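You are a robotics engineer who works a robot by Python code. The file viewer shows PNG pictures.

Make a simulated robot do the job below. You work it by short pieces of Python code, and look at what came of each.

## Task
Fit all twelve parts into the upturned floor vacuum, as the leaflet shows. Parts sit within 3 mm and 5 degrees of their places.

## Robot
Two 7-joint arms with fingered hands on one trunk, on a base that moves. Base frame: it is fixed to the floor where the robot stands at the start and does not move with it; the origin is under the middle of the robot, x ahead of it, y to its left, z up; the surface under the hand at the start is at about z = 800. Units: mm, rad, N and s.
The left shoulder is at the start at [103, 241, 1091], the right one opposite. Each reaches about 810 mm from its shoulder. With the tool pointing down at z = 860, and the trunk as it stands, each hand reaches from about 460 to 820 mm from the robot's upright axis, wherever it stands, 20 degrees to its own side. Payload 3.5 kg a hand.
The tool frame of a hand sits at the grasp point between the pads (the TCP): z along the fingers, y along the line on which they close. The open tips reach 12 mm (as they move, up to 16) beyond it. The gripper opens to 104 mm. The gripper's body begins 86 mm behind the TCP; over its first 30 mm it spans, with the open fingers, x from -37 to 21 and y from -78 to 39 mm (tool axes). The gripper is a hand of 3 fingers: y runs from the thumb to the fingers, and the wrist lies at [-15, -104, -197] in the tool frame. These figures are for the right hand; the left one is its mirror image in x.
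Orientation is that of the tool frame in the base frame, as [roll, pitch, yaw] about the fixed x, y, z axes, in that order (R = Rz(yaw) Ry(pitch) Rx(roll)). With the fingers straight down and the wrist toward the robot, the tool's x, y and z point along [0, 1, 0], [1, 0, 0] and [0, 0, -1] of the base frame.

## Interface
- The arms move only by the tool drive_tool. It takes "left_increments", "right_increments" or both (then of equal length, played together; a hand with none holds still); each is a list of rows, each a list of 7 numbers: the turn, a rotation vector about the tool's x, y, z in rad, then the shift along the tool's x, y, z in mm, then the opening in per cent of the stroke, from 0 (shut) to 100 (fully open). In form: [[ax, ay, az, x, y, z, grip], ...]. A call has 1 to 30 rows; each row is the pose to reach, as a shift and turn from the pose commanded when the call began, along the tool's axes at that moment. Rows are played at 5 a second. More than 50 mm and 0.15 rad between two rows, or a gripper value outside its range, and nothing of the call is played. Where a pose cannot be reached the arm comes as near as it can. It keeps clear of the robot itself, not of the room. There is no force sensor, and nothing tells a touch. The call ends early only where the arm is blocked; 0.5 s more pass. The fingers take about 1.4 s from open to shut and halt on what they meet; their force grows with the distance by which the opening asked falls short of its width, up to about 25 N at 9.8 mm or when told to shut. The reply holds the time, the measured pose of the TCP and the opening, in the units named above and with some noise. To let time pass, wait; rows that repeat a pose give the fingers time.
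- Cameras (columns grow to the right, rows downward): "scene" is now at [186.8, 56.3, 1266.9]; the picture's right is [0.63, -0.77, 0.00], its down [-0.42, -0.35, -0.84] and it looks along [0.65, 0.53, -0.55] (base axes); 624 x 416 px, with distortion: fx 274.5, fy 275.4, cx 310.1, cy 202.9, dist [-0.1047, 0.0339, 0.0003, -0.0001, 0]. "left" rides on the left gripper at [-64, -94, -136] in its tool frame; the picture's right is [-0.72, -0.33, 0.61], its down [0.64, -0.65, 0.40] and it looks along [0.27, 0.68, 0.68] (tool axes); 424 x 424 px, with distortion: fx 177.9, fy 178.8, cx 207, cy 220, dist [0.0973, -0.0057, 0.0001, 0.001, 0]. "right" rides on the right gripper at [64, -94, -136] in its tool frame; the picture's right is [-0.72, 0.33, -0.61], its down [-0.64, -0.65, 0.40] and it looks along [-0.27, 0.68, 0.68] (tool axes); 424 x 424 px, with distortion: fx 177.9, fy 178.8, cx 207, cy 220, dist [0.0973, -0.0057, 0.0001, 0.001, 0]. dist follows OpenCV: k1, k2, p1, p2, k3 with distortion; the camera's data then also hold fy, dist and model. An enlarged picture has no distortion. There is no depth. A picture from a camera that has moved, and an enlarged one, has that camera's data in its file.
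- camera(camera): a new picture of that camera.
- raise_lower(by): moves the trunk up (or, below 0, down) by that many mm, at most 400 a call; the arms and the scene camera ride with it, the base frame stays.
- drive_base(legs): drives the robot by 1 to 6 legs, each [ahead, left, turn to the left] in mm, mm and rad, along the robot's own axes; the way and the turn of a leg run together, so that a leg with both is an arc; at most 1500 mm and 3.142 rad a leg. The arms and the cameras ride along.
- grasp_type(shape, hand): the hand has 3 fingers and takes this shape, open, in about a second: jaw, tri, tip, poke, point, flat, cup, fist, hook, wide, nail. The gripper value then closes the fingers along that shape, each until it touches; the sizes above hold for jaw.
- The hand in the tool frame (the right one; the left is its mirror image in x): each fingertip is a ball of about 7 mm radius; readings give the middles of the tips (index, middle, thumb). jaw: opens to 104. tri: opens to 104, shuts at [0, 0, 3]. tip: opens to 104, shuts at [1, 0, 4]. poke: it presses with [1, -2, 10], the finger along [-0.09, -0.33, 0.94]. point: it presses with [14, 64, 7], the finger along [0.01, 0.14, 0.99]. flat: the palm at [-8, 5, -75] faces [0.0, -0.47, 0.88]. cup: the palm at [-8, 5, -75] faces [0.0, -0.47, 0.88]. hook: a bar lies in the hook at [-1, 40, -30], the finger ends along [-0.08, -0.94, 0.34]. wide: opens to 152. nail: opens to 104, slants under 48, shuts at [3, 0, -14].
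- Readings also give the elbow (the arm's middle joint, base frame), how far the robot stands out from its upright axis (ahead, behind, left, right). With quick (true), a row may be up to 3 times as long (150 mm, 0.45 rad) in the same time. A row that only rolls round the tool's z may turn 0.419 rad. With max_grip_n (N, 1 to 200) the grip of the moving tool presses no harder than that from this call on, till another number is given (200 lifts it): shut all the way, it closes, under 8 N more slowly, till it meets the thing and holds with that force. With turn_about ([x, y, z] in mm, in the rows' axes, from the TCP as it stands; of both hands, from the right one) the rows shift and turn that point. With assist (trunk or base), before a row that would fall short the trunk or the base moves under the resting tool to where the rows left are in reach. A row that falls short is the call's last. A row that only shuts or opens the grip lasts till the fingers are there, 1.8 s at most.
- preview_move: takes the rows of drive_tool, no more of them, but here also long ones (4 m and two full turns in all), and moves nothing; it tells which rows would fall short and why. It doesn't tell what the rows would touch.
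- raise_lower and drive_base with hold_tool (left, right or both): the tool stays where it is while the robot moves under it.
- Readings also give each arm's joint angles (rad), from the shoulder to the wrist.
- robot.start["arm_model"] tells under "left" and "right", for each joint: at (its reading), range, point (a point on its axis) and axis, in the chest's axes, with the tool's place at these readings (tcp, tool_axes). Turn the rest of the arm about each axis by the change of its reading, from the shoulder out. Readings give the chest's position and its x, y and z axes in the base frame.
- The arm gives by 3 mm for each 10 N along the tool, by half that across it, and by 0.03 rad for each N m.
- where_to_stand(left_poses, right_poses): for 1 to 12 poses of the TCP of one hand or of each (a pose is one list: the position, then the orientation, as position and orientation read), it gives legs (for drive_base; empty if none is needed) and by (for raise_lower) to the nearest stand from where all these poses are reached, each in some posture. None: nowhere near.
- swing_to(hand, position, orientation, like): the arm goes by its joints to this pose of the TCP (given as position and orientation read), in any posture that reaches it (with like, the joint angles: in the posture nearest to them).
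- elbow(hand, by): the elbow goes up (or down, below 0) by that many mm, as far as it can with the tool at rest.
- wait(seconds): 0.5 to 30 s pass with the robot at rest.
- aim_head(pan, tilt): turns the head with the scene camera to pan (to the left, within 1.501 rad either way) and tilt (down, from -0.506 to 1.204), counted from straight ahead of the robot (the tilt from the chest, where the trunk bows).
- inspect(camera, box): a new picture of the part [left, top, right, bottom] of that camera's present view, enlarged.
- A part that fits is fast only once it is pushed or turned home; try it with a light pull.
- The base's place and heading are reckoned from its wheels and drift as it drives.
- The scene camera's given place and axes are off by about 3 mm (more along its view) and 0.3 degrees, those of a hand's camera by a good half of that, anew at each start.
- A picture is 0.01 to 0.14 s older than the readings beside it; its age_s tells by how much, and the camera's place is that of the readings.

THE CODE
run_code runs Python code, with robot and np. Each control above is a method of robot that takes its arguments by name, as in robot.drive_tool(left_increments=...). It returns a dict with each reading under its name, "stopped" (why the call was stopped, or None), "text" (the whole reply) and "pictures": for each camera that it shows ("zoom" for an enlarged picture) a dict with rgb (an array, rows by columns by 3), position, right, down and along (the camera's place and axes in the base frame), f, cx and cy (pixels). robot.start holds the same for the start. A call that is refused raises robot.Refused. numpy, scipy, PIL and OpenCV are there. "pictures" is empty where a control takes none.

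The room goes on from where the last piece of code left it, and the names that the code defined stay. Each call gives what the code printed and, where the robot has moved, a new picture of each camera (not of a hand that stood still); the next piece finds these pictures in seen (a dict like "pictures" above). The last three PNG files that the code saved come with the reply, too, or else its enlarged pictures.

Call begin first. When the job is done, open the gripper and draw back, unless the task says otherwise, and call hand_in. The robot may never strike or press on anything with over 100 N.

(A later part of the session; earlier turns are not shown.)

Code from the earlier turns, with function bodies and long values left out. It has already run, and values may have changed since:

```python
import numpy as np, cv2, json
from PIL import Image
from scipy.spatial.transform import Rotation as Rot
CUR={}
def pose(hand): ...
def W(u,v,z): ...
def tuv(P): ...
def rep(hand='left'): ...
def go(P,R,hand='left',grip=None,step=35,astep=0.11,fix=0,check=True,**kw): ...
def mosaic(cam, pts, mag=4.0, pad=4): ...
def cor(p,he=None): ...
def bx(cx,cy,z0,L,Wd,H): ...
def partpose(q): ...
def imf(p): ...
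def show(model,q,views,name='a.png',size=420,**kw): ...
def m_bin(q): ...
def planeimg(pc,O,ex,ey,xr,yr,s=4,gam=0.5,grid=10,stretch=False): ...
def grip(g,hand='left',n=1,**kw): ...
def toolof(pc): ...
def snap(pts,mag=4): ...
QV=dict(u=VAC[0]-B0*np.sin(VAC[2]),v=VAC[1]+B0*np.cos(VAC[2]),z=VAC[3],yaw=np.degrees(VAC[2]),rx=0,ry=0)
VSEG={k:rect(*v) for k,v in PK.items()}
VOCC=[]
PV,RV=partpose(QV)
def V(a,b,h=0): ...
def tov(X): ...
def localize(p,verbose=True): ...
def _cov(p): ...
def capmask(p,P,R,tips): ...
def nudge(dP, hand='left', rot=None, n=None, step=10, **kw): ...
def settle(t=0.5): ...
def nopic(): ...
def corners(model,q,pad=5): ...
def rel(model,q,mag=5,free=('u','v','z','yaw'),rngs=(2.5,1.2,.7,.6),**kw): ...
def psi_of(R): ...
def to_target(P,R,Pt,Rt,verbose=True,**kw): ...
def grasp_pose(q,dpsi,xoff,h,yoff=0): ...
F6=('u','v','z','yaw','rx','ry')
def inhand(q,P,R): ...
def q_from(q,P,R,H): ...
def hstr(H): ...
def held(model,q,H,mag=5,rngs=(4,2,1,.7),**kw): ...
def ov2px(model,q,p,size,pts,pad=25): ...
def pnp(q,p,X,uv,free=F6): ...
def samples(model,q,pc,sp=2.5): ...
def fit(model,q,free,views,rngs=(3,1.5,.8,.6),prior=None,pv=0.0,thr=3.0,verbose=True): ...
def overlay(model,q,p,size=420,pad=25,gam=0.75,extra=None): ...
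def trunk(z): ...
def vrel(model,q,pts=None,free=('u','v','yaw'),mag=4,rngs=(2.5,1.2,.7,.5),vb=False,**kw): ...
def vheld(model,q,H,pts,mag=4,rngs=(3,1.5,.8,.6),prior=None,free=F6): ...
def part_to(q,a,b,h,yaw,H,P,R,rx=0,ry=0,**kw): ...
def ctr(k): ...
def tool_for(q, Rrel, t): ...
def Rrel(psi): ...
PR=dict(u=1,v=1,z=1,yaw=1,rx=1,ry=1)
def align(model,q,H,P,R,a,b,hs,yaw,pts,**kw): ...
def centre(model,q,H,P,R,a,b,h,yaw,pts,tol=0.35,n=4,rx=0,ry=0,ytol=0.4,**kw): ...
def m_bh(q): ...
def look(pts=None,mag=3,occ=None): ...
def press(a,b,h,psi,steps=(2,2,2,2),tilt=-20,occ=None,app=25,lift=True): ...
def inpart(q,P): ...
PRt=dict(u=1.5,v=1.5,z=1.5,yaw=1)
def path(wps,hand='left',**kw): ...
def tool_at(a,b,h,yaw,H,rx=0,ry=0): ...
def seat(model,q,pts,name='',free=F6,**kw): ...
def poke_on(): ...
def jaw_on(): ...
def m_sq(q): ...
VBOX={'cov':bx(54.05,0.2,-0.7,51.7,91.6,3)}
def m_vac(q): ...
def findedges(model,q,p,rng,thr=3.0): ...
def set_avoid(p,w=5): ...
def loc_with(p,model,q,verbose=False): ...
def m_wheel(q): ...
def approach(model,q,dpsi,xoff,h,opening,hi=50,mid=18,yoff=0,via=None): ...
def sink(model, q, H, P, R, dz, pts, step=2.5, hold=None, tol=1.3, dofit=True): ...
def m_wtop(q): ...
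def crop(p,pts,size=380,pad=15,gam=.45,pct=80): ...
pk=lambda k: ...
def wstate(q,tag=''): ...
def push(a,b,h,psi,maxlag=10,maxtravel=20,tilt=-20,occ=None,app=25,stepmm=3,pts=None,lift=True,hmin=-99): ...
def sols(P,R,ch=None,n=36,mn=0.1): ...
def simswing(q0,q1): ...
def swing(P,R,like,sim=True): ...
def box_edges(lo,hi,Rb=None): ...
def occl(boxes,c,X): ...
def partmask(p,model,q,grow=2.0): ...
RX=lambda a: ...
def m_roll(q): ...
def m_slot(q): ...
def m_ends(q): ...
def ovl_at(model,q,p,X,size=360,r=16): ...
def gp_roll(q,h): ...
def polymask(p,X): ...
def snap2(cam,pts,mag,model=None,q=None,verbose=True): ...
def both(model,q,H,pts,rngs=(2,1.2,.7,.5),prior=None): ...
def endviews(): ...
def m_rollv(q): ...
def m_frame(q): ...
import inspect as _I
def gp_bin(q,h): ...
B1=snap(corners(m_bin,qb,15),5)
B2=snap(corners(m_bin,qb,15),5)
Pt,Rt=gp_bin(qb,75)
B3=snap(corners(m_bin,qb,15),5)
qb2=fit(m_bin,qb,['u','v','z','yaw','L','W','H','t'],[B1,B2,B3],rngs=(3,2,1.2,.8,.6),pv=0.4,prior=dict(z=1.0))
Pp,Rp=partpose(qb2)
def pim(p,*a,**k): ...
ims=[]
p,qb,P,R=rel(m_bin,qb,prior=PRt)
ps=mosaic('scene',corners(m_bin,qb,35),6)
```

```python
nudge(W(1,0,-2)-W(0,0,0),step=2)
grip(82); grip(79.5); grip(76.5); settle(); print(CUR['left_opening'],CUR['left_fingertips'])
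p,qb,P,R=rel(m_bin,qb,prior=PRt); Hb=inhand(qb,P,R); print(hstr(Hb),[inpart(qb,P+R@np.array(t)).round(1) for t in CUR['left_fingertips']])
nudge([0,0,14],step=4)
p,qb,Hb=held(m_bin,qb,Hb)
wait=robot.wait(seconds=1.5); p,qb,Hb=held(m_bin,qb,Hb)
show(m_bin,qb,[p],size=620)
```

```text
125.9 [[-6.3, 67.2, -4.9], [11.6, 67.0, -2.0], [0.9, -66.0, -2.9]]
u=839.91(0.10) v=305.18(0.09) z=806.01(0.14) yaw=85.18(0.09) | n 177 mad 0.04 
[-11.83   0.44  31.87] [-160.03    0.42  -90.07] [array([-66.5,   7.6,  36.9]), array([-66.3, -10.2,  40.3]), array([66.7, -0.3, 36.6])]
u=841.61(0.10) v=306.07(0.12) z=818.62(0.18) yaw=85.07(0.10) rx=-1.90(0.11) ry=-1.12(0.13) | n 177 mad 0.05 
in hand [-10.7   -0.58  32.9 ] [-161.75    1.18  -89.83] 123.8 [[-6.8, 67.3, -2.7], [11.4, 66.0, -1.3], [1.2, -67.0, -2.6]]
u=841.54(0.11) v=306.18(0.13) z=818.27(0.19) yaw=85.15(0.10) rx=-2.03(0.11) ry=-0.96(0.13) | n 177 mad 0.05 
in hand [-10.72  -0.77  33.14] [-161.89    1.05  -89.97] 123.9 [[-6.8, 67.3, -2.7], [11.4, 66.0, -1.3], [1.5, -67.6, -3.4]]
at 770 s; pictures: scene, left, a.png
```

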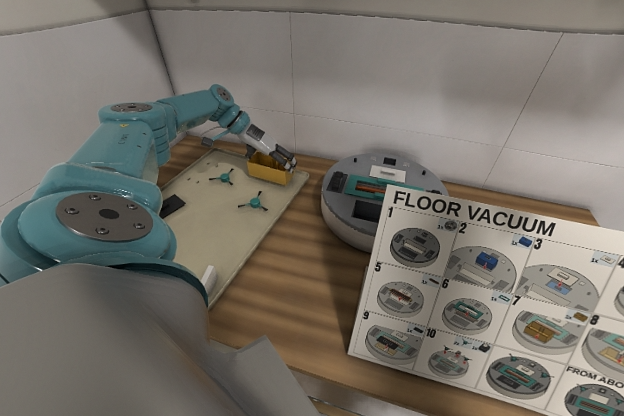

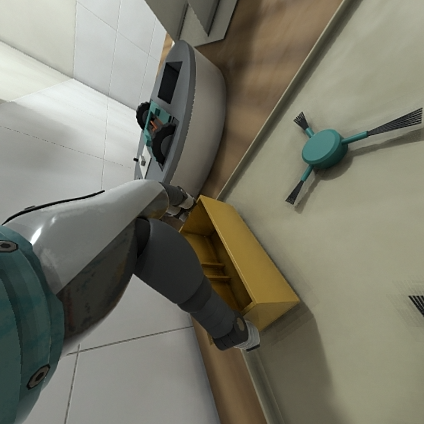

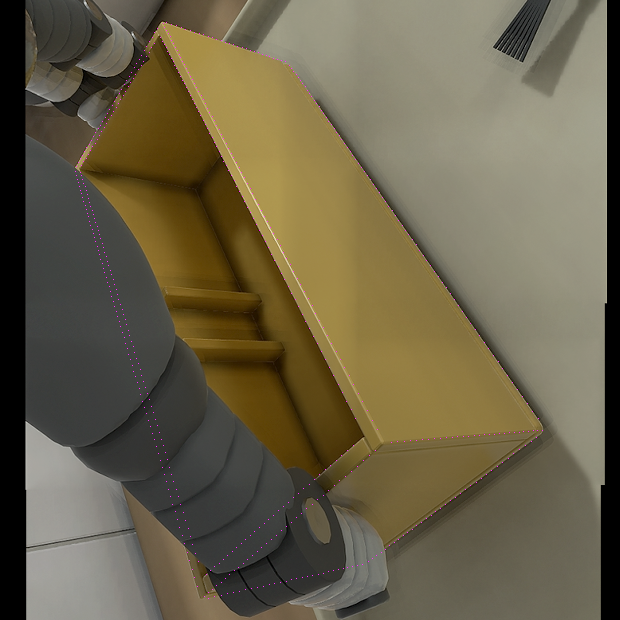

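```python
VBOX['fr']=(np.array([-58.9,-93.55,0.6]),np.array([18.7,93.75,3.4]))
VBOX['frt1']=(np.array([-55.4,-21.6,3.4]),np.array([-43.6,21.8,12.1])); VBOX['frt2']=(np.array([3.4,-21.6,3.4]),np.array([15.2,21.8,12.1]))
P0,R0=pose('left'); cb=ctr('bin'); print(cb)
Pt,Rt=tool_at(cb[0],cb[1],22,90,Hb)
path([(P0+W(-15,0,50)-W(0,0,0),R0,12),(P0+W(-50,-10,100)-W(0,0,0),R0,18),(tool_at(cb[0],200,42,90,Hb)[0],Rt,25),(tool_at(cb[0],20,42,90,Hb)[0],Rt,25),(Pt,Rt,10)]); rep()
PB=np.array([V(a,b,h) for a in(-150,20) for b in(-100,140) for h in(0,)]+[V(-135,b,75) for b in(-65,65)])
p,qb,Hb,P,R=vheld(m_bin,qb,Hb,PB,prior=PR)
Image.fromarray(np.hstack([overlay(m_bin,qb,p,size=620,pad=40),overlay(m_vac,QV,p,size=620)])).save('a.png')
```

```text
(-100.62970918940199, 0.030111576909376936)
left uvz [719.25 -22.67 930.1 ] psi -89.6 zaxis [0.306, -0.013, -0.952] open 122.9 elbow [ 550.  335. 1093.] q [1.155, 1.206, -0.96, 1.909, 1.372, -0.965, -0.438] leaf {'wrist': 147, 'cam': 97, 'hand': 126, 'forearm': 147} stop None
part abh [-99.6   -0.15  21.11] yaw 90.74 rx 1.49 ry -0.34 n 277 142 mad 0.03 | tcp [-98.79  -0.57  56.79] | H [-11.63  -1.02  33.72] [-160.77    1.44  -90.22] open 123.0
at 776 s; pictures: scene, left, a.png
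```

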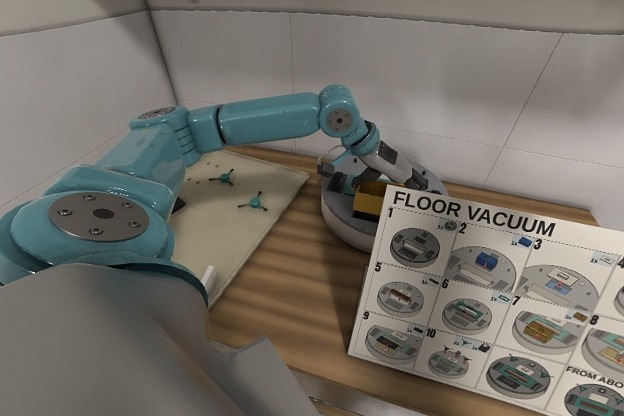

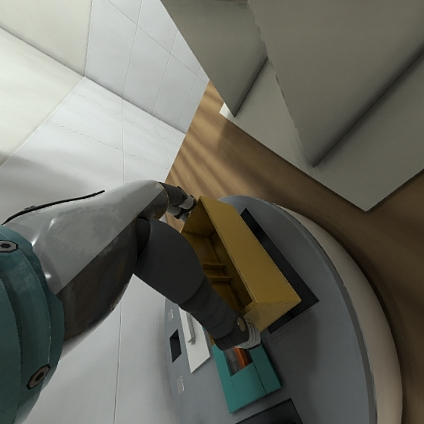

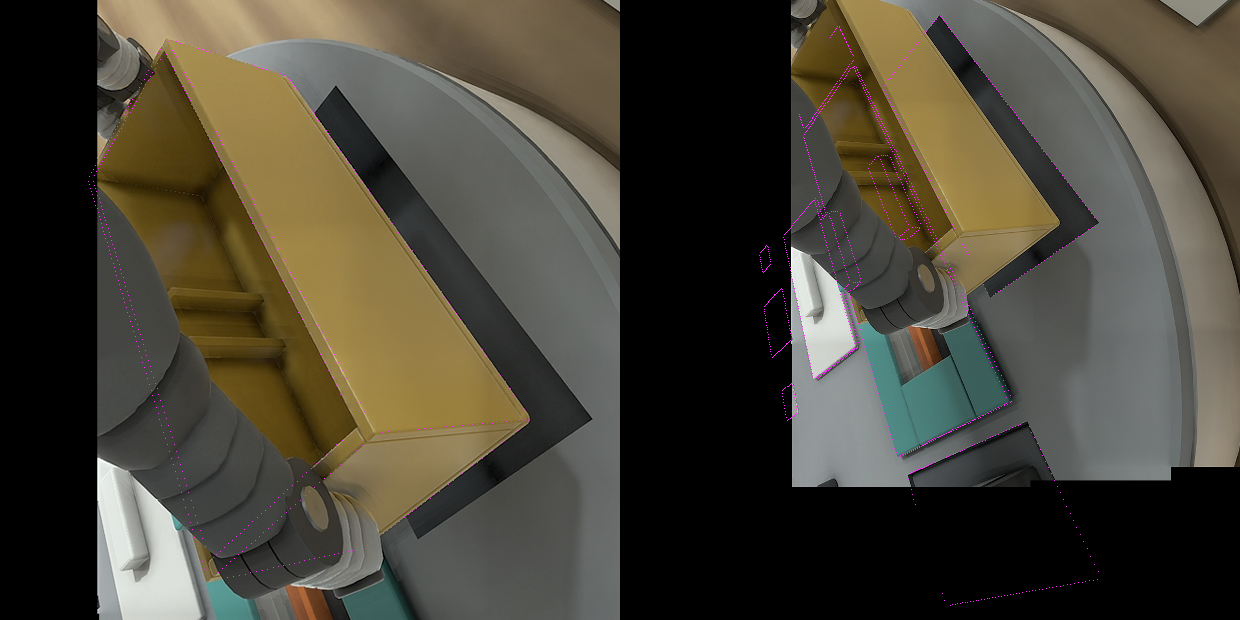

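```python
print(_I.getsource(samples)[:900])
YC=(.6,.6,-1.2)
for kw in(dict(),dict(chan=YC,inner=False),dict(chan=YC)):
    q_=fit(m_bin,dict(qb,**kw),F6,[p],rngs=(3,1.5,.8,.6),prior=PR); print(tov(partpose(q_)[0]),q_['yaw']-QV['yaw'])
Pp,Rp=partpose(q_)
cs=[Pp+Rp@np.array([sx*qb['L']/2,sy*qb['W']/2,z]) for sx,sy,z in[(1,1,0),(-1,1,0),(-1,1,48),(1,1,48),(1,-1,0),(-1,-1,48)]]
ims=[ovl_at(m_bin,q_,p,X,size=360,r=12) for X in cs]
Image.fromarray(np.vstack([np.hstack(ims[:3]),np.hstack(ims[3:])])).save('a.png')
```

```text
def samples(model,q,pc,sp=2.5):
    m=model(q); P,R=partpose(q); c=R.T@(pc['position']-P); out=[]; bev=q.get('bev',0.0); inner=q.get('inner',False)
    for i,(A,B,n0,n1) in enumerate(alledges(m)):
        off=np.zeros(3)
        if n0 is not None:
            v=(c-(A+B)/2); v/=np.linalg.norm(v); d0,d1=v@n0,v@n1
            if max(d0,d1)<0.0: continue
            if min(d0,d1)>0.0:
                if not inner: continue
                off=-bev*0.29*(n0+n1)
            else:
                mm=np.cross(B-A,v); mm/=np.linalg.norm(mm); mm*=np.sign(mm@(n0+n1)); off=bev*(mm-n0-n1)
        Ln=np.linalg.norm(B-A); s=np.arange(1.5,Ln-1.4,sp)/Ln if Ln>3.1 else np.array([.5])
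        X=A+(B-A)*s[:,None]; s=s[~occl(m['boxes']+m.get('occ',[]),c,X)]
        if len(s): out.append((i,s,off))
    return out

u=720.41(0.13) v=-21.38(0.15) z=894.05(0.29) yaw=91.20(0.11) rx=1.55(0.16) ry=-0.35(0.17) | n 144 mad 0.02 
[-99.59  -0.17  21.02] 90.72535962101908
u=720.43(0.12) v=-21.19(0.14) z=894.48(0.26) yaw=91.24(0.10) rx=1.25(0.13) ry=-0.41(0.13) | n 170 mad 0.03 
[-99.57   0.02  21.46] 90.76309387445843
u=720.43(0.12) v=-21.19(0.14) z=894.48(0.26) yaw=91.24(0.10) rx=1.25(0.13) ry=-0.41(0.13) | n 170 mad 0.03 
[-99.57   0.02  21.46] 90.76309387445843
at 776 s; pictures: a.png
```

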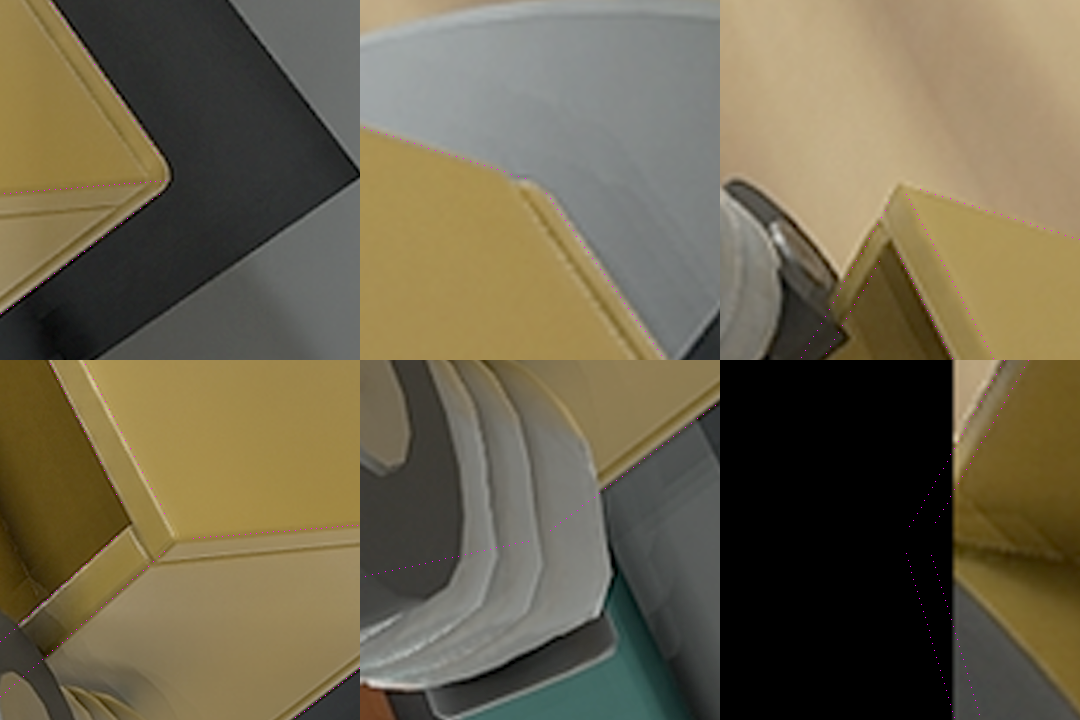

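```python
qb=dict(q_); Hb=inhand(qb,P,R)
PB=np.array([V(a,b,0) for a in(-140,20) for b in(-80,140)]+[V(a,b,60) for b in(-65,65) for a in(-135,-65)])
p,qb,Hb,P,R,ok=centre(m_bin,qb,Hb,P,R,cb[0],cb[1],4,90,PB,tol=0.3,n=4,ytol=0.25); print(ok)
show(m_bin,qb,[p],size=700,pad=40)
```

```text
part abh [-99.53   0.81   2.87] yaw 89.53 rx -0.91 ry -0.11 n 298 182 mad 0.04 | tcp [-100.46    0.24   38.53] | H [-10.76  -1.28  33.99] [-161.85    1.22  -89.76] open 123.2
part abh [-101.09   -0.04    4.19] yaw 89.93 rx -0.01 ry -0.01 n 285 185 mad 0.03 | tcp [-101.23   -0.14   39.15] | H [-10.85  -0.91  33.23] [-161.71    1.44  -90.12] open 123.2
part abh [-98.92   0.64   3.7 ] yaw 89.46 rx -1.23 ry 0.15 n 286 174 mad 0.03 | tcp [-100.38    0.13   39.02] | H [-9.69 -1.34 33.97] [-162.96    1.13  -89.72] open 124.0
part abh [-100.48   -0.05    4.75] yaw 90.84 rx 0.50 ry -0.21 n 321 184 mad 0.03 | tcp [-100.64   -0.7    40.05] | H [-10.23  -1.39  33.76] [-162.38    1.48  -89.98] open 122.6
False
at 781 s; pictures: scene, left, a.png
```

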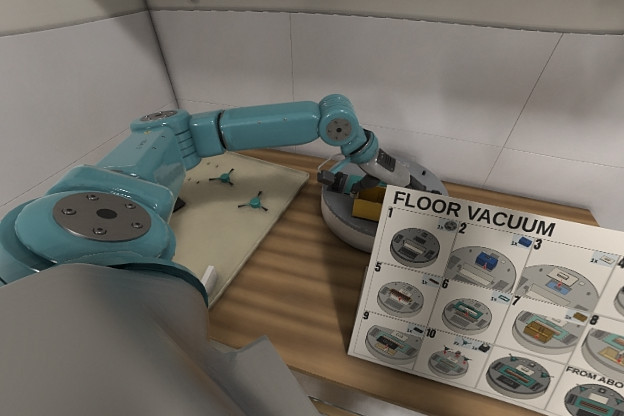

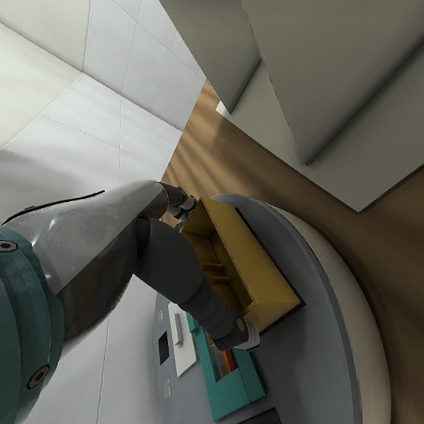

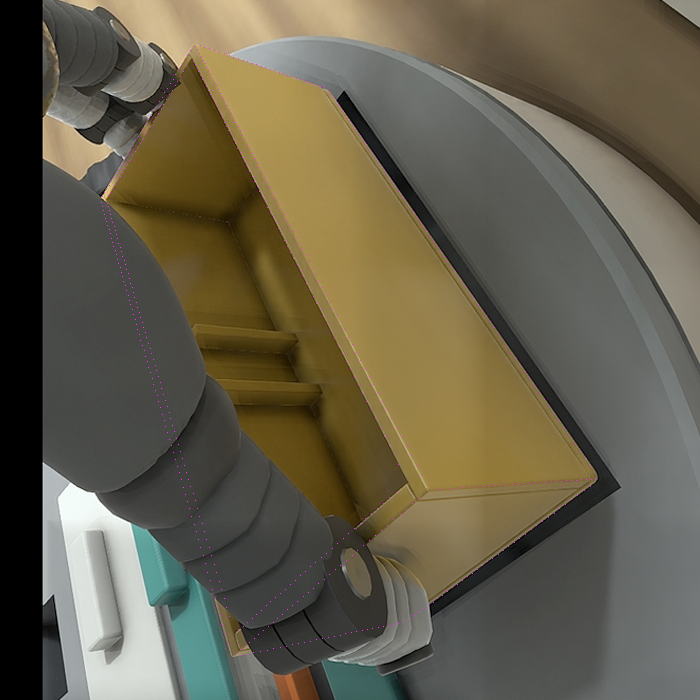

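```python
def m_bin2(q):
    L,Wd,H,t=q['L'],q['W'],q['H'],q['t']; rp=q.get('rp',5.8); rh=q.get('rh',36.5); rg=q.get('rg',13.4)
    B=[bx(0,0,0,L,Wd,t)]+[bx(0,s*(Wd-t)/2,t,L,t,H-t) for s in(1,-1)]+[bx(s*(L-t)/2,0,t,t,Wd-2*t,H-t) for s in(1,-1)]
    B+=[bx(sx*(rg+3)/2,sy*(Wd/2-t-rp/2),t,3,rp,rh-t) for sx in(1,-1) for sy in(1,-1)]
    return {'boxes':B}
q0=dict(qb2,inner=True); q0.update(rp=5.8,rh=36.5,rg=13.4,bev=0.5)
for B_ in(B1,B2,B3): B_['avoid']=None
q1=fit(m_bin2,q0,['u','v','z','yaw','L','W','H','t','rp','rh','rg'],[B1,B2,B3],rngs=(1.2,.8,.6),pv=0.4,prior=dict(z=1.0))
q2=fit(m_bin2,dict(qb,**{k:q1[k] for k in('t','rp','rh','rg')},inner=True,chan=None),F6,[p],rngs=(1.5,.8,.6),prior=PR); print(tov(partpose(q2)[0]),q2['yaw']-QV['yaw'],hstr(inhand(q2,P,R)))
ps=snap2('scene',np.array([V(a,b,h) for a in(-140,60) for b in(-20,140) for h in(0,50)]),6,m_bin,qb)
q3=fit(m_bin2,q2,F6,[p,ps],rngs=(1.5,.8,.6),prior=PR); print(tov(partpose(q3)[0]),q3['yaw']-QV['yaw'],hstr(inhand(q3,P,R)))
show(m_bin2,q3,[p,ps],size=620,pad=30)
```

```text
u=838.95(0.51) v=307.55(0.50) z=806.51(0.86) yaw=85.23(0.02) L=121.61(0.52) W=58.17(0.25) H=48.00(0.21) t=3.01(0.04) rp=5.93(0.07) rh=36.93(0.24) rg=13.24(0.09) | n 2400 mad 0.08 ('pv', [[0.0, -0.2, 0.0], [-0.1, -0.1, 0.4], [0.1, 0.3, -0.5]])
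u=719.34(0.09) v=-21.21(0.08) z=878.08(0.16) yaw=91.29(0.05) rx=0.63(0.07) ry=-0.21(0.08) | n 562 mad 0.10 
[-100.66    0.01    5.06] 90.80868485416633 [-10.31  -1.45  33.41] [-162.24    1.47  -89.95]
u=820.54(3.02) v=-16.97(0.56) z=874.28(2.62) yaw=0.46(0.25) rx=0.01(0.25) ry=0.01(0.25) | n 10 mad 0.01 
u=719.51(0.08) v=-21.39(0.07) z=877.66(0.15) yaw=91.30(0.05) rx=0.74(0.08) ry=-0.17(0.08) | n 607 mad 0.07 
[-100.49   -0.17    4.64] 90.81968642484298 [-10.28  -1.28  33.87] [-162.14    1.44  -89.97]
at 781 s; pictures: a.png
```

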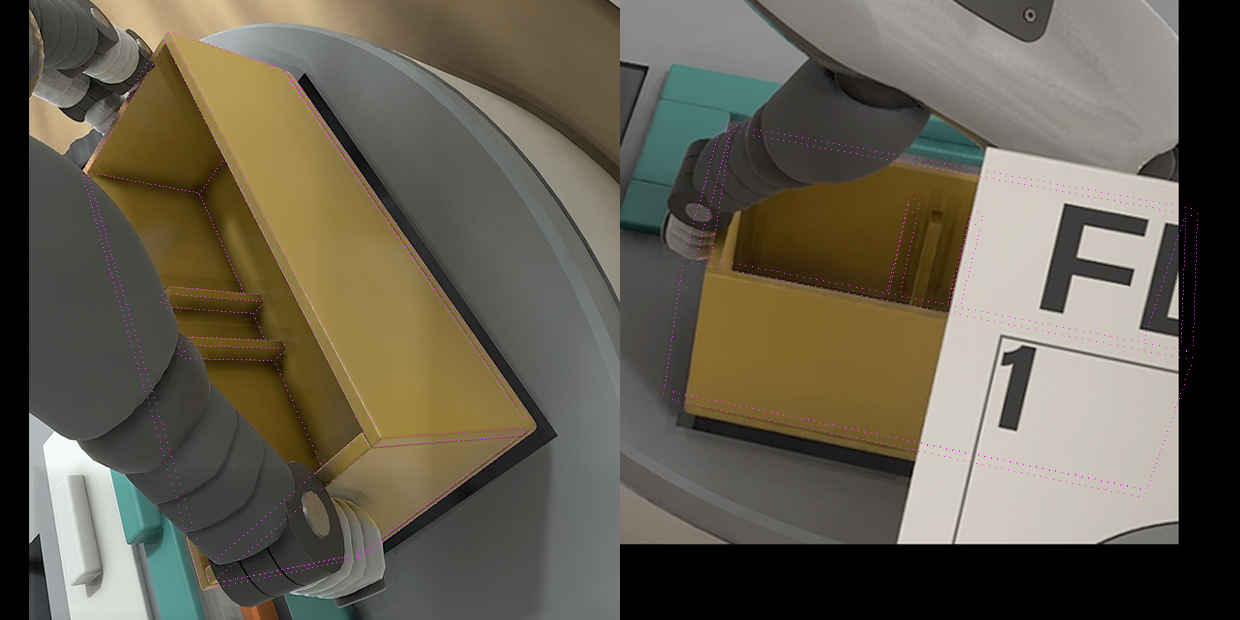

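```python
qb=dict(q2,L=121.9,W=58.2,H=48.0,t=3.0)
qb=fit(m_bin2,qb,F6,[p],rngs=(1,.6),prior=PR); Hb=inhand(qb,P,R)
p,qb,Hb,P,R,ok=centre(m_bin2,qb,Hb,P,R,cb[0],cb[1],3,90,PB,tol=0.4,n=3,ytol=0.3,rngs=(1.5,.8,.6)); print(ok)
show(m_bin2,qb,[p],size=700,pad=40)
```

```text
u=719.07(0.09) v=-20.96(0.08) z=878.43(0.15) yaw=91.34(0.05) rx=0.62(0.07) ry=-0.26(0.08) | n 559 mad 0.07 
part abh [-102.01   -0.05    3.28] yaw 89.74 rx 1.14 ry 0.34 n 283 530 mad 0.08 | tcp [-101.52   -0.89   38.33] | H [-11.17  -1.72  33.19] [-161.08    1.15  -89.99] open 123.7
part abh [-101.19    0.26    3.03] yaw 89.71 rx 0.33 ry 0.14 n 285 545 mad 0.11 | tcp [-101.     -0.71   37.89] | H [-11.4   -1.67  32.91] [-160.91    1.08  -90.  ] open 123.6
part abh [-101.97    1.73    2.35] yaw 90.39 rx 0.85 ry -0.87 n 310 436 mad 0.09 | tcp [-101.07   -0.6    38.08] | H [-12.55  -2.96  33.41] [-160.01    1.94  -89.86] open 123.0
False
at 784 s; pictures: scene, a.png
```

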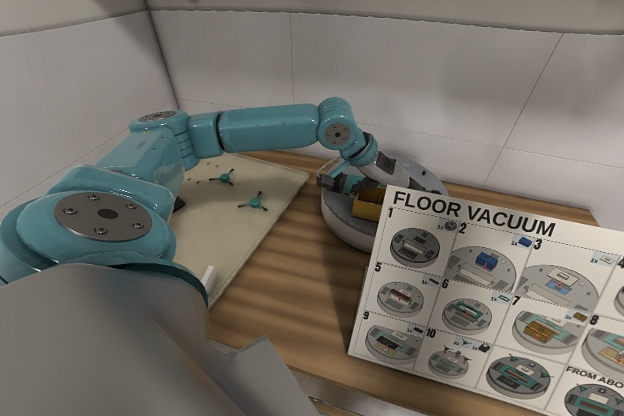

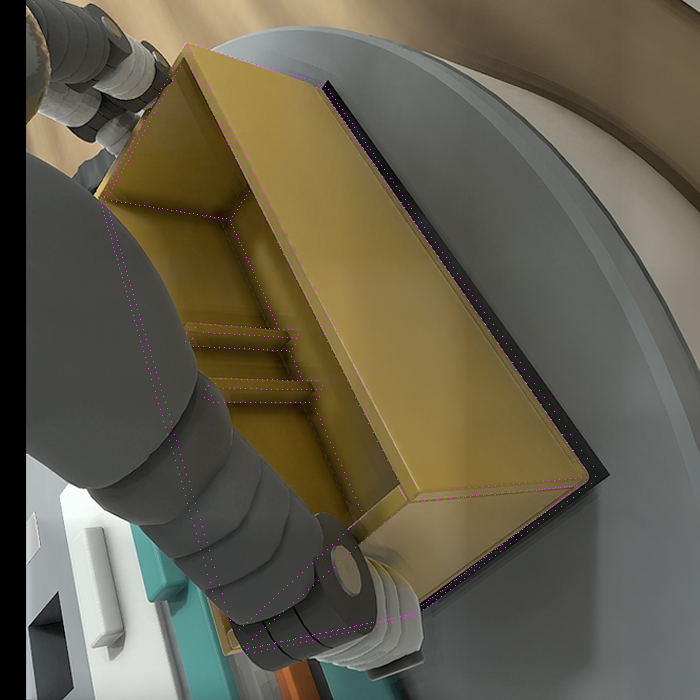

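```python
def fitbin(p,q,vb=True):
    p['avoid']=None
    q1=fit(m_bin,dict(q,chan=YC,inner=False),F6,[p],rngs=(3,1.5,.8),prior=PR,verbose=False)
    q2=fit(m_bin2,dict(q1,chan=None,inner=True),F6,[p],rngs=(.8,.6,.5),prior=PR,verbose=False)
    if vb:
        for q_ in(q1,q2): print(tov(partpose(q_)[0]),'yaw %.2f rx %.2f ry %.2f'%(q_['yaw']-QV['yaw'],q_['rx'],q_['ry']))
        print('n',fit.n,'mad %.2f'%fit.mad)
    return q2
H0=(np.array([-10.4,-1.3,33.6]),Rot.from_euler('xyz',[-162.2,1.3,-89.95],degrees=True).as_matrix()); print(hstr(H0))
qb=fitbin(p,q_from(qb,P,R,H0)); Hb=inhand(qb,P,R); print(hstr(Hb))
show(m_bin2,qb,[p],size=800,pad=20)
```

```text
[-10.4  -1.3  33.6] [-162.2     1.3   -89.95]
[-99.78   0.62   2.79] yaw 90.02 rx -1.45 ry -0.19
[-100.08    0.79    3.08] yaw 90.10 rx -1.19 ry -0.31
n 595 mad 0.08
[-10.53  -2.01  33.36] [-162.04    1.32  -89.77]
at 784 s; pictures: a.png
```

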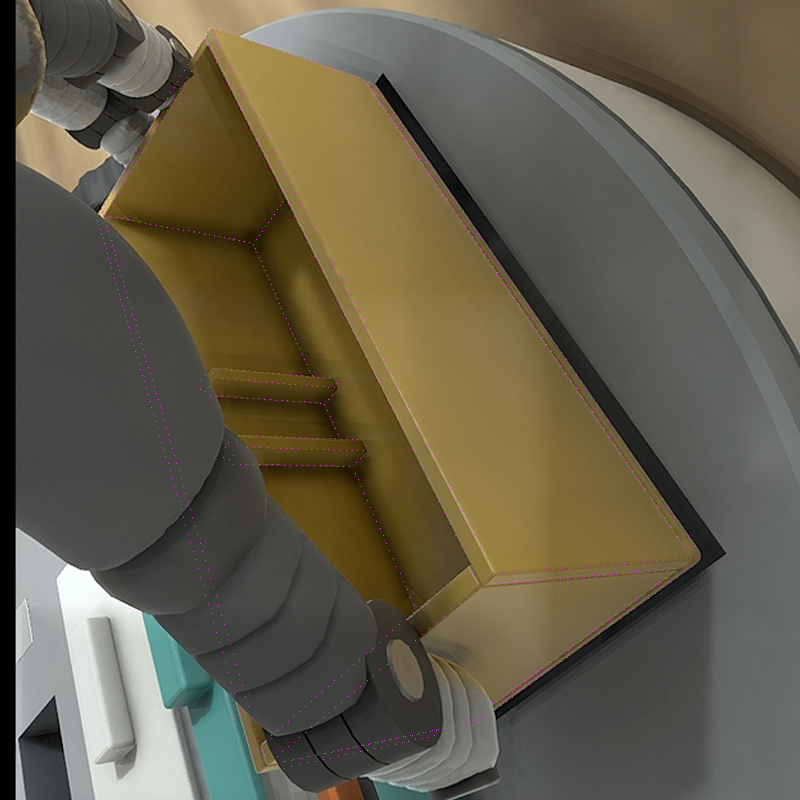

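```python
def vbin(q,H):
    settle(); p=snap(PB,4); q0=q_from(q,*toolof(cor(p)),H); P,R=loc_with(p,m_bin,q0); n=fit.n
    q2=fitbin(p,q_from(q,P,R,H),False); H2=inhand(q2,P,R)
    print('part',tov(partpose(q2)[0]),'yaw %.2f rx %.2f ry %.2f'%(q2['yaw']-QV['yaw'],q2['rx'],q2['ry']),'n',n,fit.n,'mad %.2f'%fit.mad,'| tcp',tov(P),'| H',hstr(H2),'open',CUR['left_opening'])
    return p,q2,H2,P,R
for i in range(4):
    part_to(qb,cb[0],cb[1],2.5,90,Hb,P,R,step=3,verbose=False)
    p,qb,Hb,P,R=vbin(qb,Hb); e=tov(partpose(qb)[0])-[cb[0],cb[1],2.5]
    if abs(e[0])<.35 and abs(e[1])<.45 and abs(qb['yaw']-QV['yaw']-90)<.3: break
show(m_bin2,qb,[p],size=600,pad=20)
```

```text
part [-99.16   0.37   1.97] yaw 90.32 rx 0.11 ry -0.03 n 347 586 mad 0.07 | tcp [-99.    -0.42  36.57] | H [-11.02  -1.62  32.77] [-161.57    1.48  -90.01] open 123.2
part [-102.97   -1.5     3.46] yaw 89.95 rx 0.28 ry -0.22 n 311 596 mad 0.07 | tcp [-102.71   -2.3    37.98] | H [-10.99  -1.52  32.7 ] [-161.6     1.49  -90.  ] open 123.3
part [-100.78    0.51    2.01] yaw 89.87 rx 0.16 ry -0.15 n 285 594 mad 0.07 | tcp [-100.56   -0.25   36.52] | H [-11.01  -1.55  32.67] [-161.6     1.54  -90.01] open 123.3
part [-99.64   0.32   2.5 ] yaw 89.37 rx -0.78 ry 0.29 n 285 594 mad 0.08 | tcp [-100.5    -0.42   37.31] | H [-10.15  -1.8   33.26] [-162.41    1.37  -89.52] open 123.2
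at 788 s; pictures: scene, a.png
```

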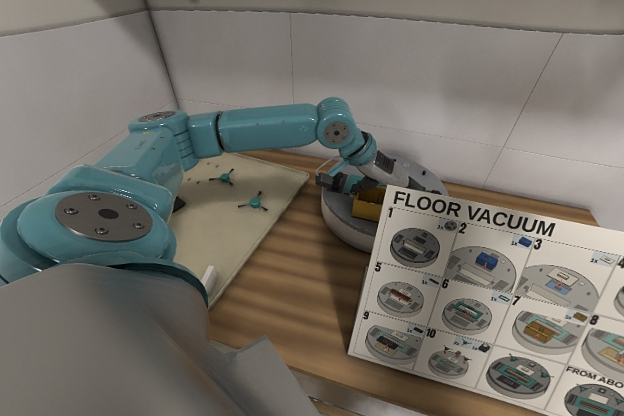

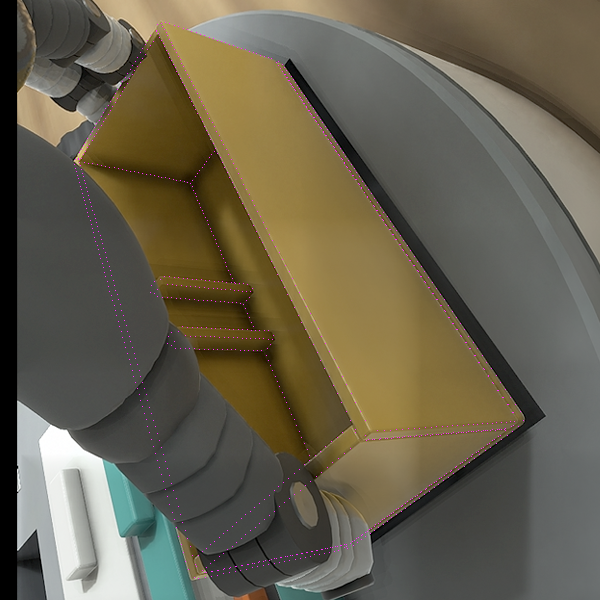

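```python
for i in range(3): p,qb,Hb,P,R=vbin(qb,Hb)
Image.fromarray(overlay(m_vac,QV,p,size=1000)).save('a.png')
```

```text
part [-99.21   0.12   1.96] yaw 89.54 rx -0.25 ry 0.24 n 316 590 mad 0.08 | tcp [-99.53  -0.39  36.72] | H [-10.67  -1.61  33.05] [-161.84    1.55  -89.68] open 122.7
part [-99.94   0.18   2.06] yaw 89.81 rx 0.19 ry 0.30 n 292 589 mad 0.07 | tcp [-99.7   -0.42  36.85] | H [-11.2   -1.69  32.9 ] [-161.41    1.56  -89.96] open 123.1
part [-100.7     0.14    2.58] yaw 89.86 rx 0.25 ry 0.24 n 285 592 mad 0.08 | tcp [-100.39   -0.47   37.3 ] | H [-11.23  -1.66  32.82] [-161.39    1.58  -89.98] open 123.1
at 790 s; pictures: scene, a.png
```

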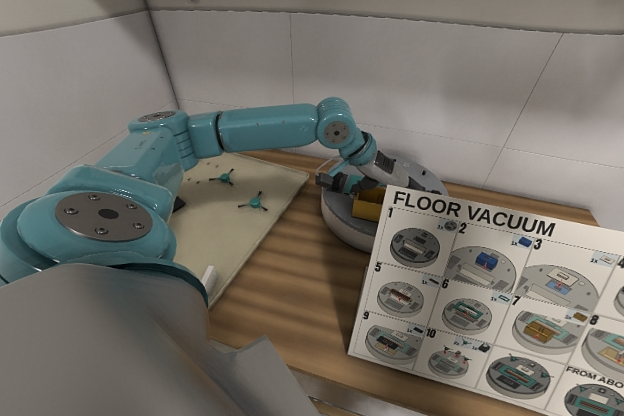

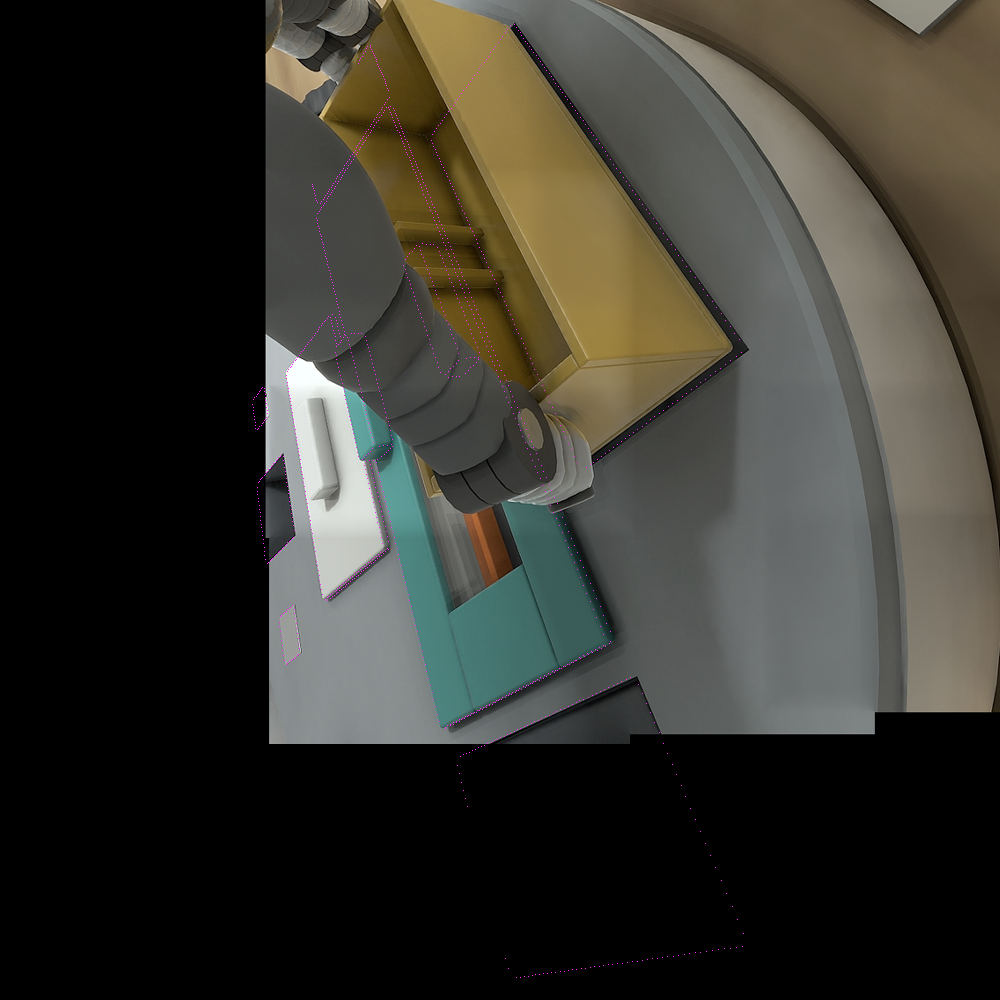

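```python
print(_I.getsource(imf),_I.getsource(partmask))
def loc_bin(p,q):
    rgb=p['rgb'].astype(np.float32); y=((rgb[...,0]+rgb[...,1])/2-rgb[...,2]>18).astype(np.uint8)
    y&=partmask(dict(p,hmask=np.zeros(y.shape,bool)),m_bin,q,5).astype(np.uint8)
    y=cv2.dilate(y,np.ones((5,5),np.uint8))>0
    r2=p['rgb'].copy(); r2[y]=(32,32,32)
    p2={k:v for k,v in p.items() if k in('f','cx','cy','position','right','down','along','cam','hmask')}; p2['rgb']=r2
    p2['mask']=p['hmask']|(cv2.erode(y.astype(np.uint8),np.ones((15,15),np.uint8))>0)
    P,R=localize(p2,False); p['loc']=p2['loc']; p['pc']=p2['loc']; p['mask']=p['hmask']; return P,R
P,R=loc_bin(p,qb); print(fit.n,fit.mad,tov(P)); q_=fitbin(p,q_from(qb,P,R,Hb))
Image.fromarray(overlay(m_vac,QV,p,size=1300)[:1000,300:]).save('a.png')
```

```text
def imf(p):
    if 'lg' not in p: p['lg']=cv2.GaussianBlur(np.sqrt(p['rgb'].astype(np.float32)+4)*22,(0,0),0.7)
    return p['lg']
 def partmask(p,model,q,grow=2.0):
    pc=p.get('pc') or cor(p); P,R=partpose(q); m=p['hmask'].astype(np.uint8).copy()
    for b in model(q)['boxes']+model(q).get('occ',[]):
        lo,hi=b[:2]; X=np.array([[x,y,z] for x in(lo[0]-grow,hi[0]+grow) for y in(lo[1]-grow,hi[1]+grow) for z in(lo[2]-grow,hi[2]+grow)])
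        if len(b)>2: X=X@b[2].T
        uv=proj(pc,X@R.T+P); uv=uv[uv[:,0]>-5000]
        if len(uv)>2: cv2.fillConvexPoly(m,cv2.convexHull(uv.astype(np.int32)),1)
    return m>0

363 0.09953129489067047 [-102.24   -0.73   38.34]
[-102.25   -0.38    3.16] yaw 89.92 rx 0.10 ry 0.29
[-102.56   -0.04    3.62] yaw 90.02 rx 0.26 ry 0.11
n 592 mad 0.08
at 790 s; pictures: a.png
```

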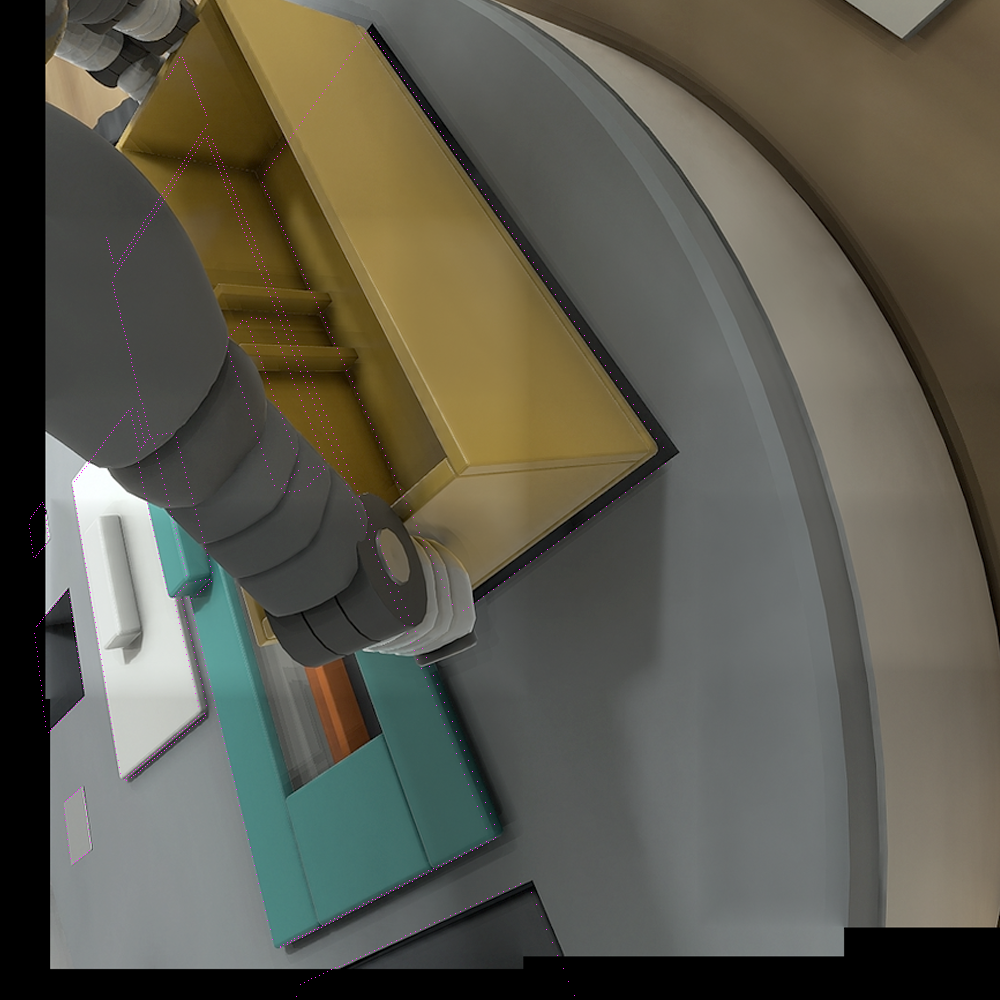

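```python
def m_rims(q): return {'boxes':[],'segs':[s for v in VSEG.values() for s in v],'occ':VOCC+list(VBOX.values())}
def loc_bin(p,q,vb=False):
    rgb=p['rgb'].astype(np.float32); y=((rgb[...,0]+rgb[...,1])/2-rgb[...,2]>18).astype(np.uint8)
    p['pc']=cor(p)
    y&=partmask(dict(p,hmask=np.zeros(y.shape,bool)),m_bin,q,5).astype(np.uint8)
    y=cv2.dilate(y,np.ones((5,5),np.uint8))>0
    r2=np.maximum(p['rgb'],45); r2[y]=45
    p2={k:v for k,v in p.items() if k in('f','cx','cy','position','right','down','along','cam','hmask')}; p2['rgb']=r2
    p2['mask']=p['hmask']|(cv2.erode(y.astype(np.uint8),np.ones((25,25),np.uint8))>0)
    qv=fit(m_rims,dict(QV,chan=(0,0,0),nchan=0),F6,[p2],rngs=(4,2,1,.6),prior=dict(u=1.5,v=1.5,z=1.5,yaw=.15,rx=.12,ry=.12),thr=8,verbose=vb)
    P_,R_=partpose(qv); D=RV@R_.T; pc=dict(p2['pc0']); pc['position']=PV+D@(pc['position']-P_)
    for k in('right','down','along'): pc[k]=D@pc[k]
    p['loc']=pc; p['pc']=pc; p['mask']=p['hmask']; return toolof(pc)
print(tov(toolof(cor(p))[0]))
P,R=loc_bin(p,qb,True); print(fit.n,fit.mad,tov(P)); q_=fitbin(p,q_from(qb,P,R,Hb))
Image.fromarray(overlay(m_vac,QV,p,size=1300)[:1000,300:]).save('a.png')
```

```text
[-101.86   -0.18   37.73]
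u=818.17(0.25) v=-19.91(0.05) z=872.93(0.20) yaw=0.42(0.04) rx=0.02(0.09) ry=-0.02(0.07) | n 83 mad 0.02 
83 0.01700490114775095 [-100.02   -0.76   37.85]
[-100.08   -0.5     2.68] yaw 89.85 rx 0.17 ry 0.43
[-100.39   -0.16    3.13] yaw 89.96 rx 0.33 ry 0.25
n 592 mad 0.08
at 790 s; pictures: a.png
```

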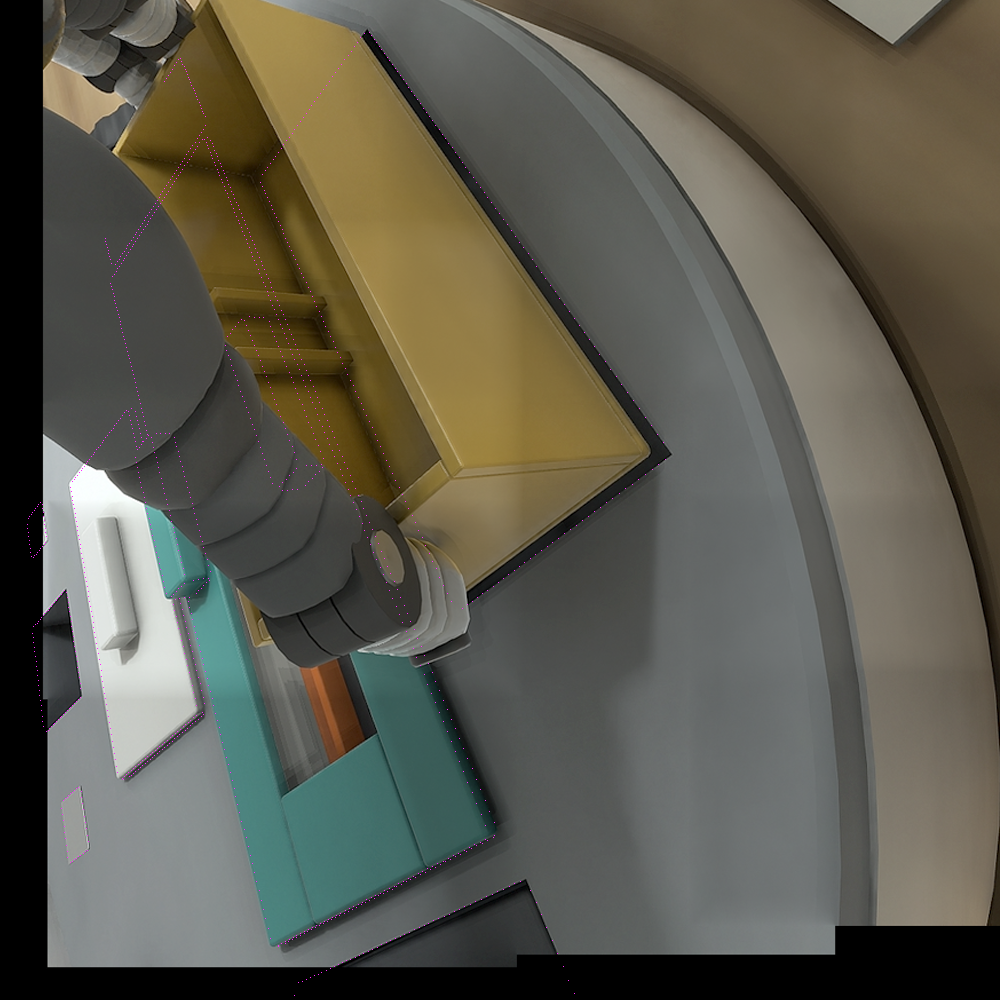

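```python
qb=q_; Hb=inhand(qb,P,R)
def vbin(q,H,fitit=True):
    settle(); p=snap(PB,4); q0=q_from(q,*toolof(cor(p)),H); P,R=loc_bin(p,q0); n=fit.n
    q2=q_from(q,P,R,H)
    if fitit:
        p['avoid']=None; occ=[(np.array([-200,-200,-100.]),np.array([200,200,-tov(partpose(q2)[0])[2]+1.5]))] if tov(partpose(q2)[0])[2]<1.5 else []
        mm=lambda q:dict(m_bin2(q),occ=occ)
        q2=fit(mm,dict(q2,chan=None,inner=True),F6,[p],rngs=(1.5,.8,.6,.5),prior=PR,verbose=False)
    H2=inhand(q2,P,R)
    print('part',tov(partpose(q2)[0]),'yaw %.2f rx %.2f ry %.2f'%(q2['yaw']-QV['yaw'],q2['rx'],q2['ry']),'n',n,fit.n,'mad %.2f'%fit.mad,'| tcp',tov(P),'| H',hstr(H2),'open',CUR['left_opening'])
    return p,q2,H2,P,R
nudge([0,0,-6.5],step=2)
p,qb_,Hb_,P,R=vbin(qb,Hb)
show(m_bin2,qb_,[p],size=700,pad=20)
```

```text
part [-99.39  -0.23  -3.53] yaw 89.54 rx 0.21 ry 0.34 n 96 320 mad 0.05 | tcp [-99.45  -0.69  31.65] | H [-11.1   -1.55  33.35] [-161.27    1.38  -89.62] open 122.9
at 792 s; pictures: scene, left, a.png
```

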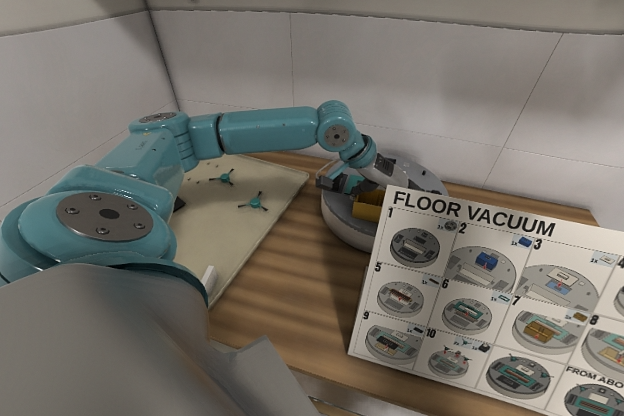

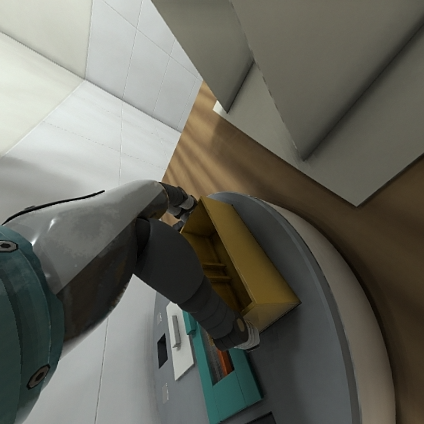

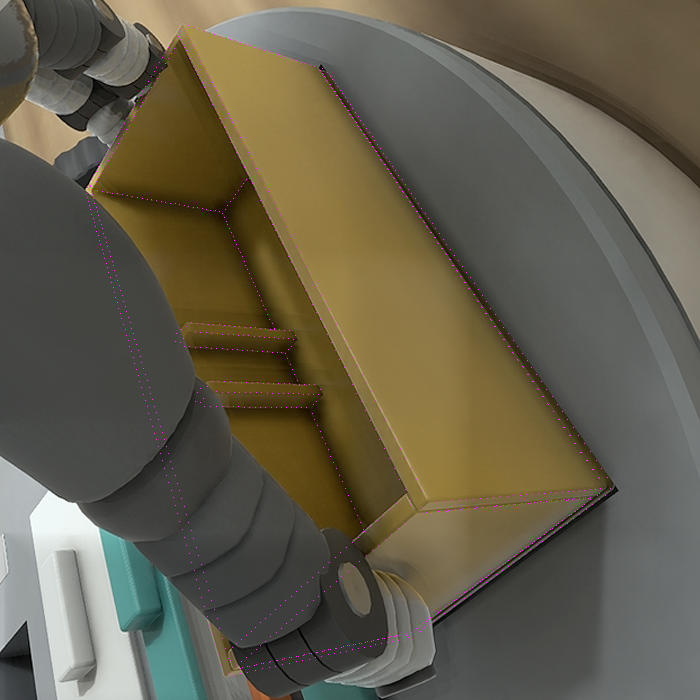

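```python
qb,Hb=qb_,Hb_
for i in range(5):
    low=min(tov(P+R@np.array(t))[2] for t in CUR['left_fingertips'])-7
    dz=min(7,low-1.5); print('lowest tip %.1f dz %.1f'%(low,dz))
    if dz<1: break
    t=tov(P); e=np.clip(np.array([-100.6,-0.6])-t[:2],-.7,.7)*0.7
    nudge(RV@np.r_[e,0]+[0,0,-dz],step=2.5); z0=P[2]; h0=tov(partpose(qb)[0])[2]
    p,qb,Hb,P,R=vbin(qb,Hb); lag=dz-(z0-P[2]); print('lag %.2f part sank %.2f'%(lag,h0-tov(partpose(qb)[0])[2]))
    if lag>1.8 or h0-tov(partpose(qb)[0])[2]<dz-2.5: break
rep(); show(m_bin2,qb,[p],size=700,pad=20)
```

```text
lowest tip 25.7 dz 7.0
part [-100.07   -0.34  -10.83] yaw 89.81 rx 0.16 ry 0.21 n 127 277 mad 0.06 | tcp [-100.07   -1.     24.22] | H [-11.05  -1.73  33.22] [-161.46    1.51  -89.68] open 122.9
lag -0.44 part sank 7.30
lowest tip 18.3 dz 7.0
part [-100.07    0.88  -17.36] yaw 90.00 rx -0.85 ry 0.22 n 109 232 mad 0.08 | tcp [-100.74    0.07   17.56] | H [-10.4   -1.88  33.3 ] [-162.42    1.58  -89.95] open 123.0
lag 0.34 part sank 6.53
lowest tip 11.7 dz 7.0
part [-99.68  -0.22 -25.52] yaw 89.94 rx -0.81 ry 0.22 n 139 201 mad 0.08 | tcp [-100.39   -1.14    9.58] | H [-10.42  -1.97  33.48] [-162.38    1.53  -89.88] open 123.0
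lag -0.98 part sank 8.16
lowest tip 3.7 dz 2.2
part [-99.97  -0.2  -27.15] yaw 89.93 rx -0.76 ry 0.23 n 126 193 mad 0.08 | tcp [-100.68   -1.04    8.01] | H [-10.42  -1.89  33.55] [-162.36    1.51  -89.88] open 123.0
lag 0.64 part sank 1.63
lowest tip 2.3 dz 0.8
left uvz [718.07 -23.59 880.2 ] psi -90.2 zaxis [0.316, -0.029, -0.948] open 123.0 elbow [ 545.  338. 1078.] q [1.042, 1.201, -0.99, 1.892, 1.3, -0.826, -0.457] leaf {'wrist': 136, 'cam': 112, 'hand': 131, 'forearm': 136} stop None
at 798 s; pictures: scene, left, a.png
```

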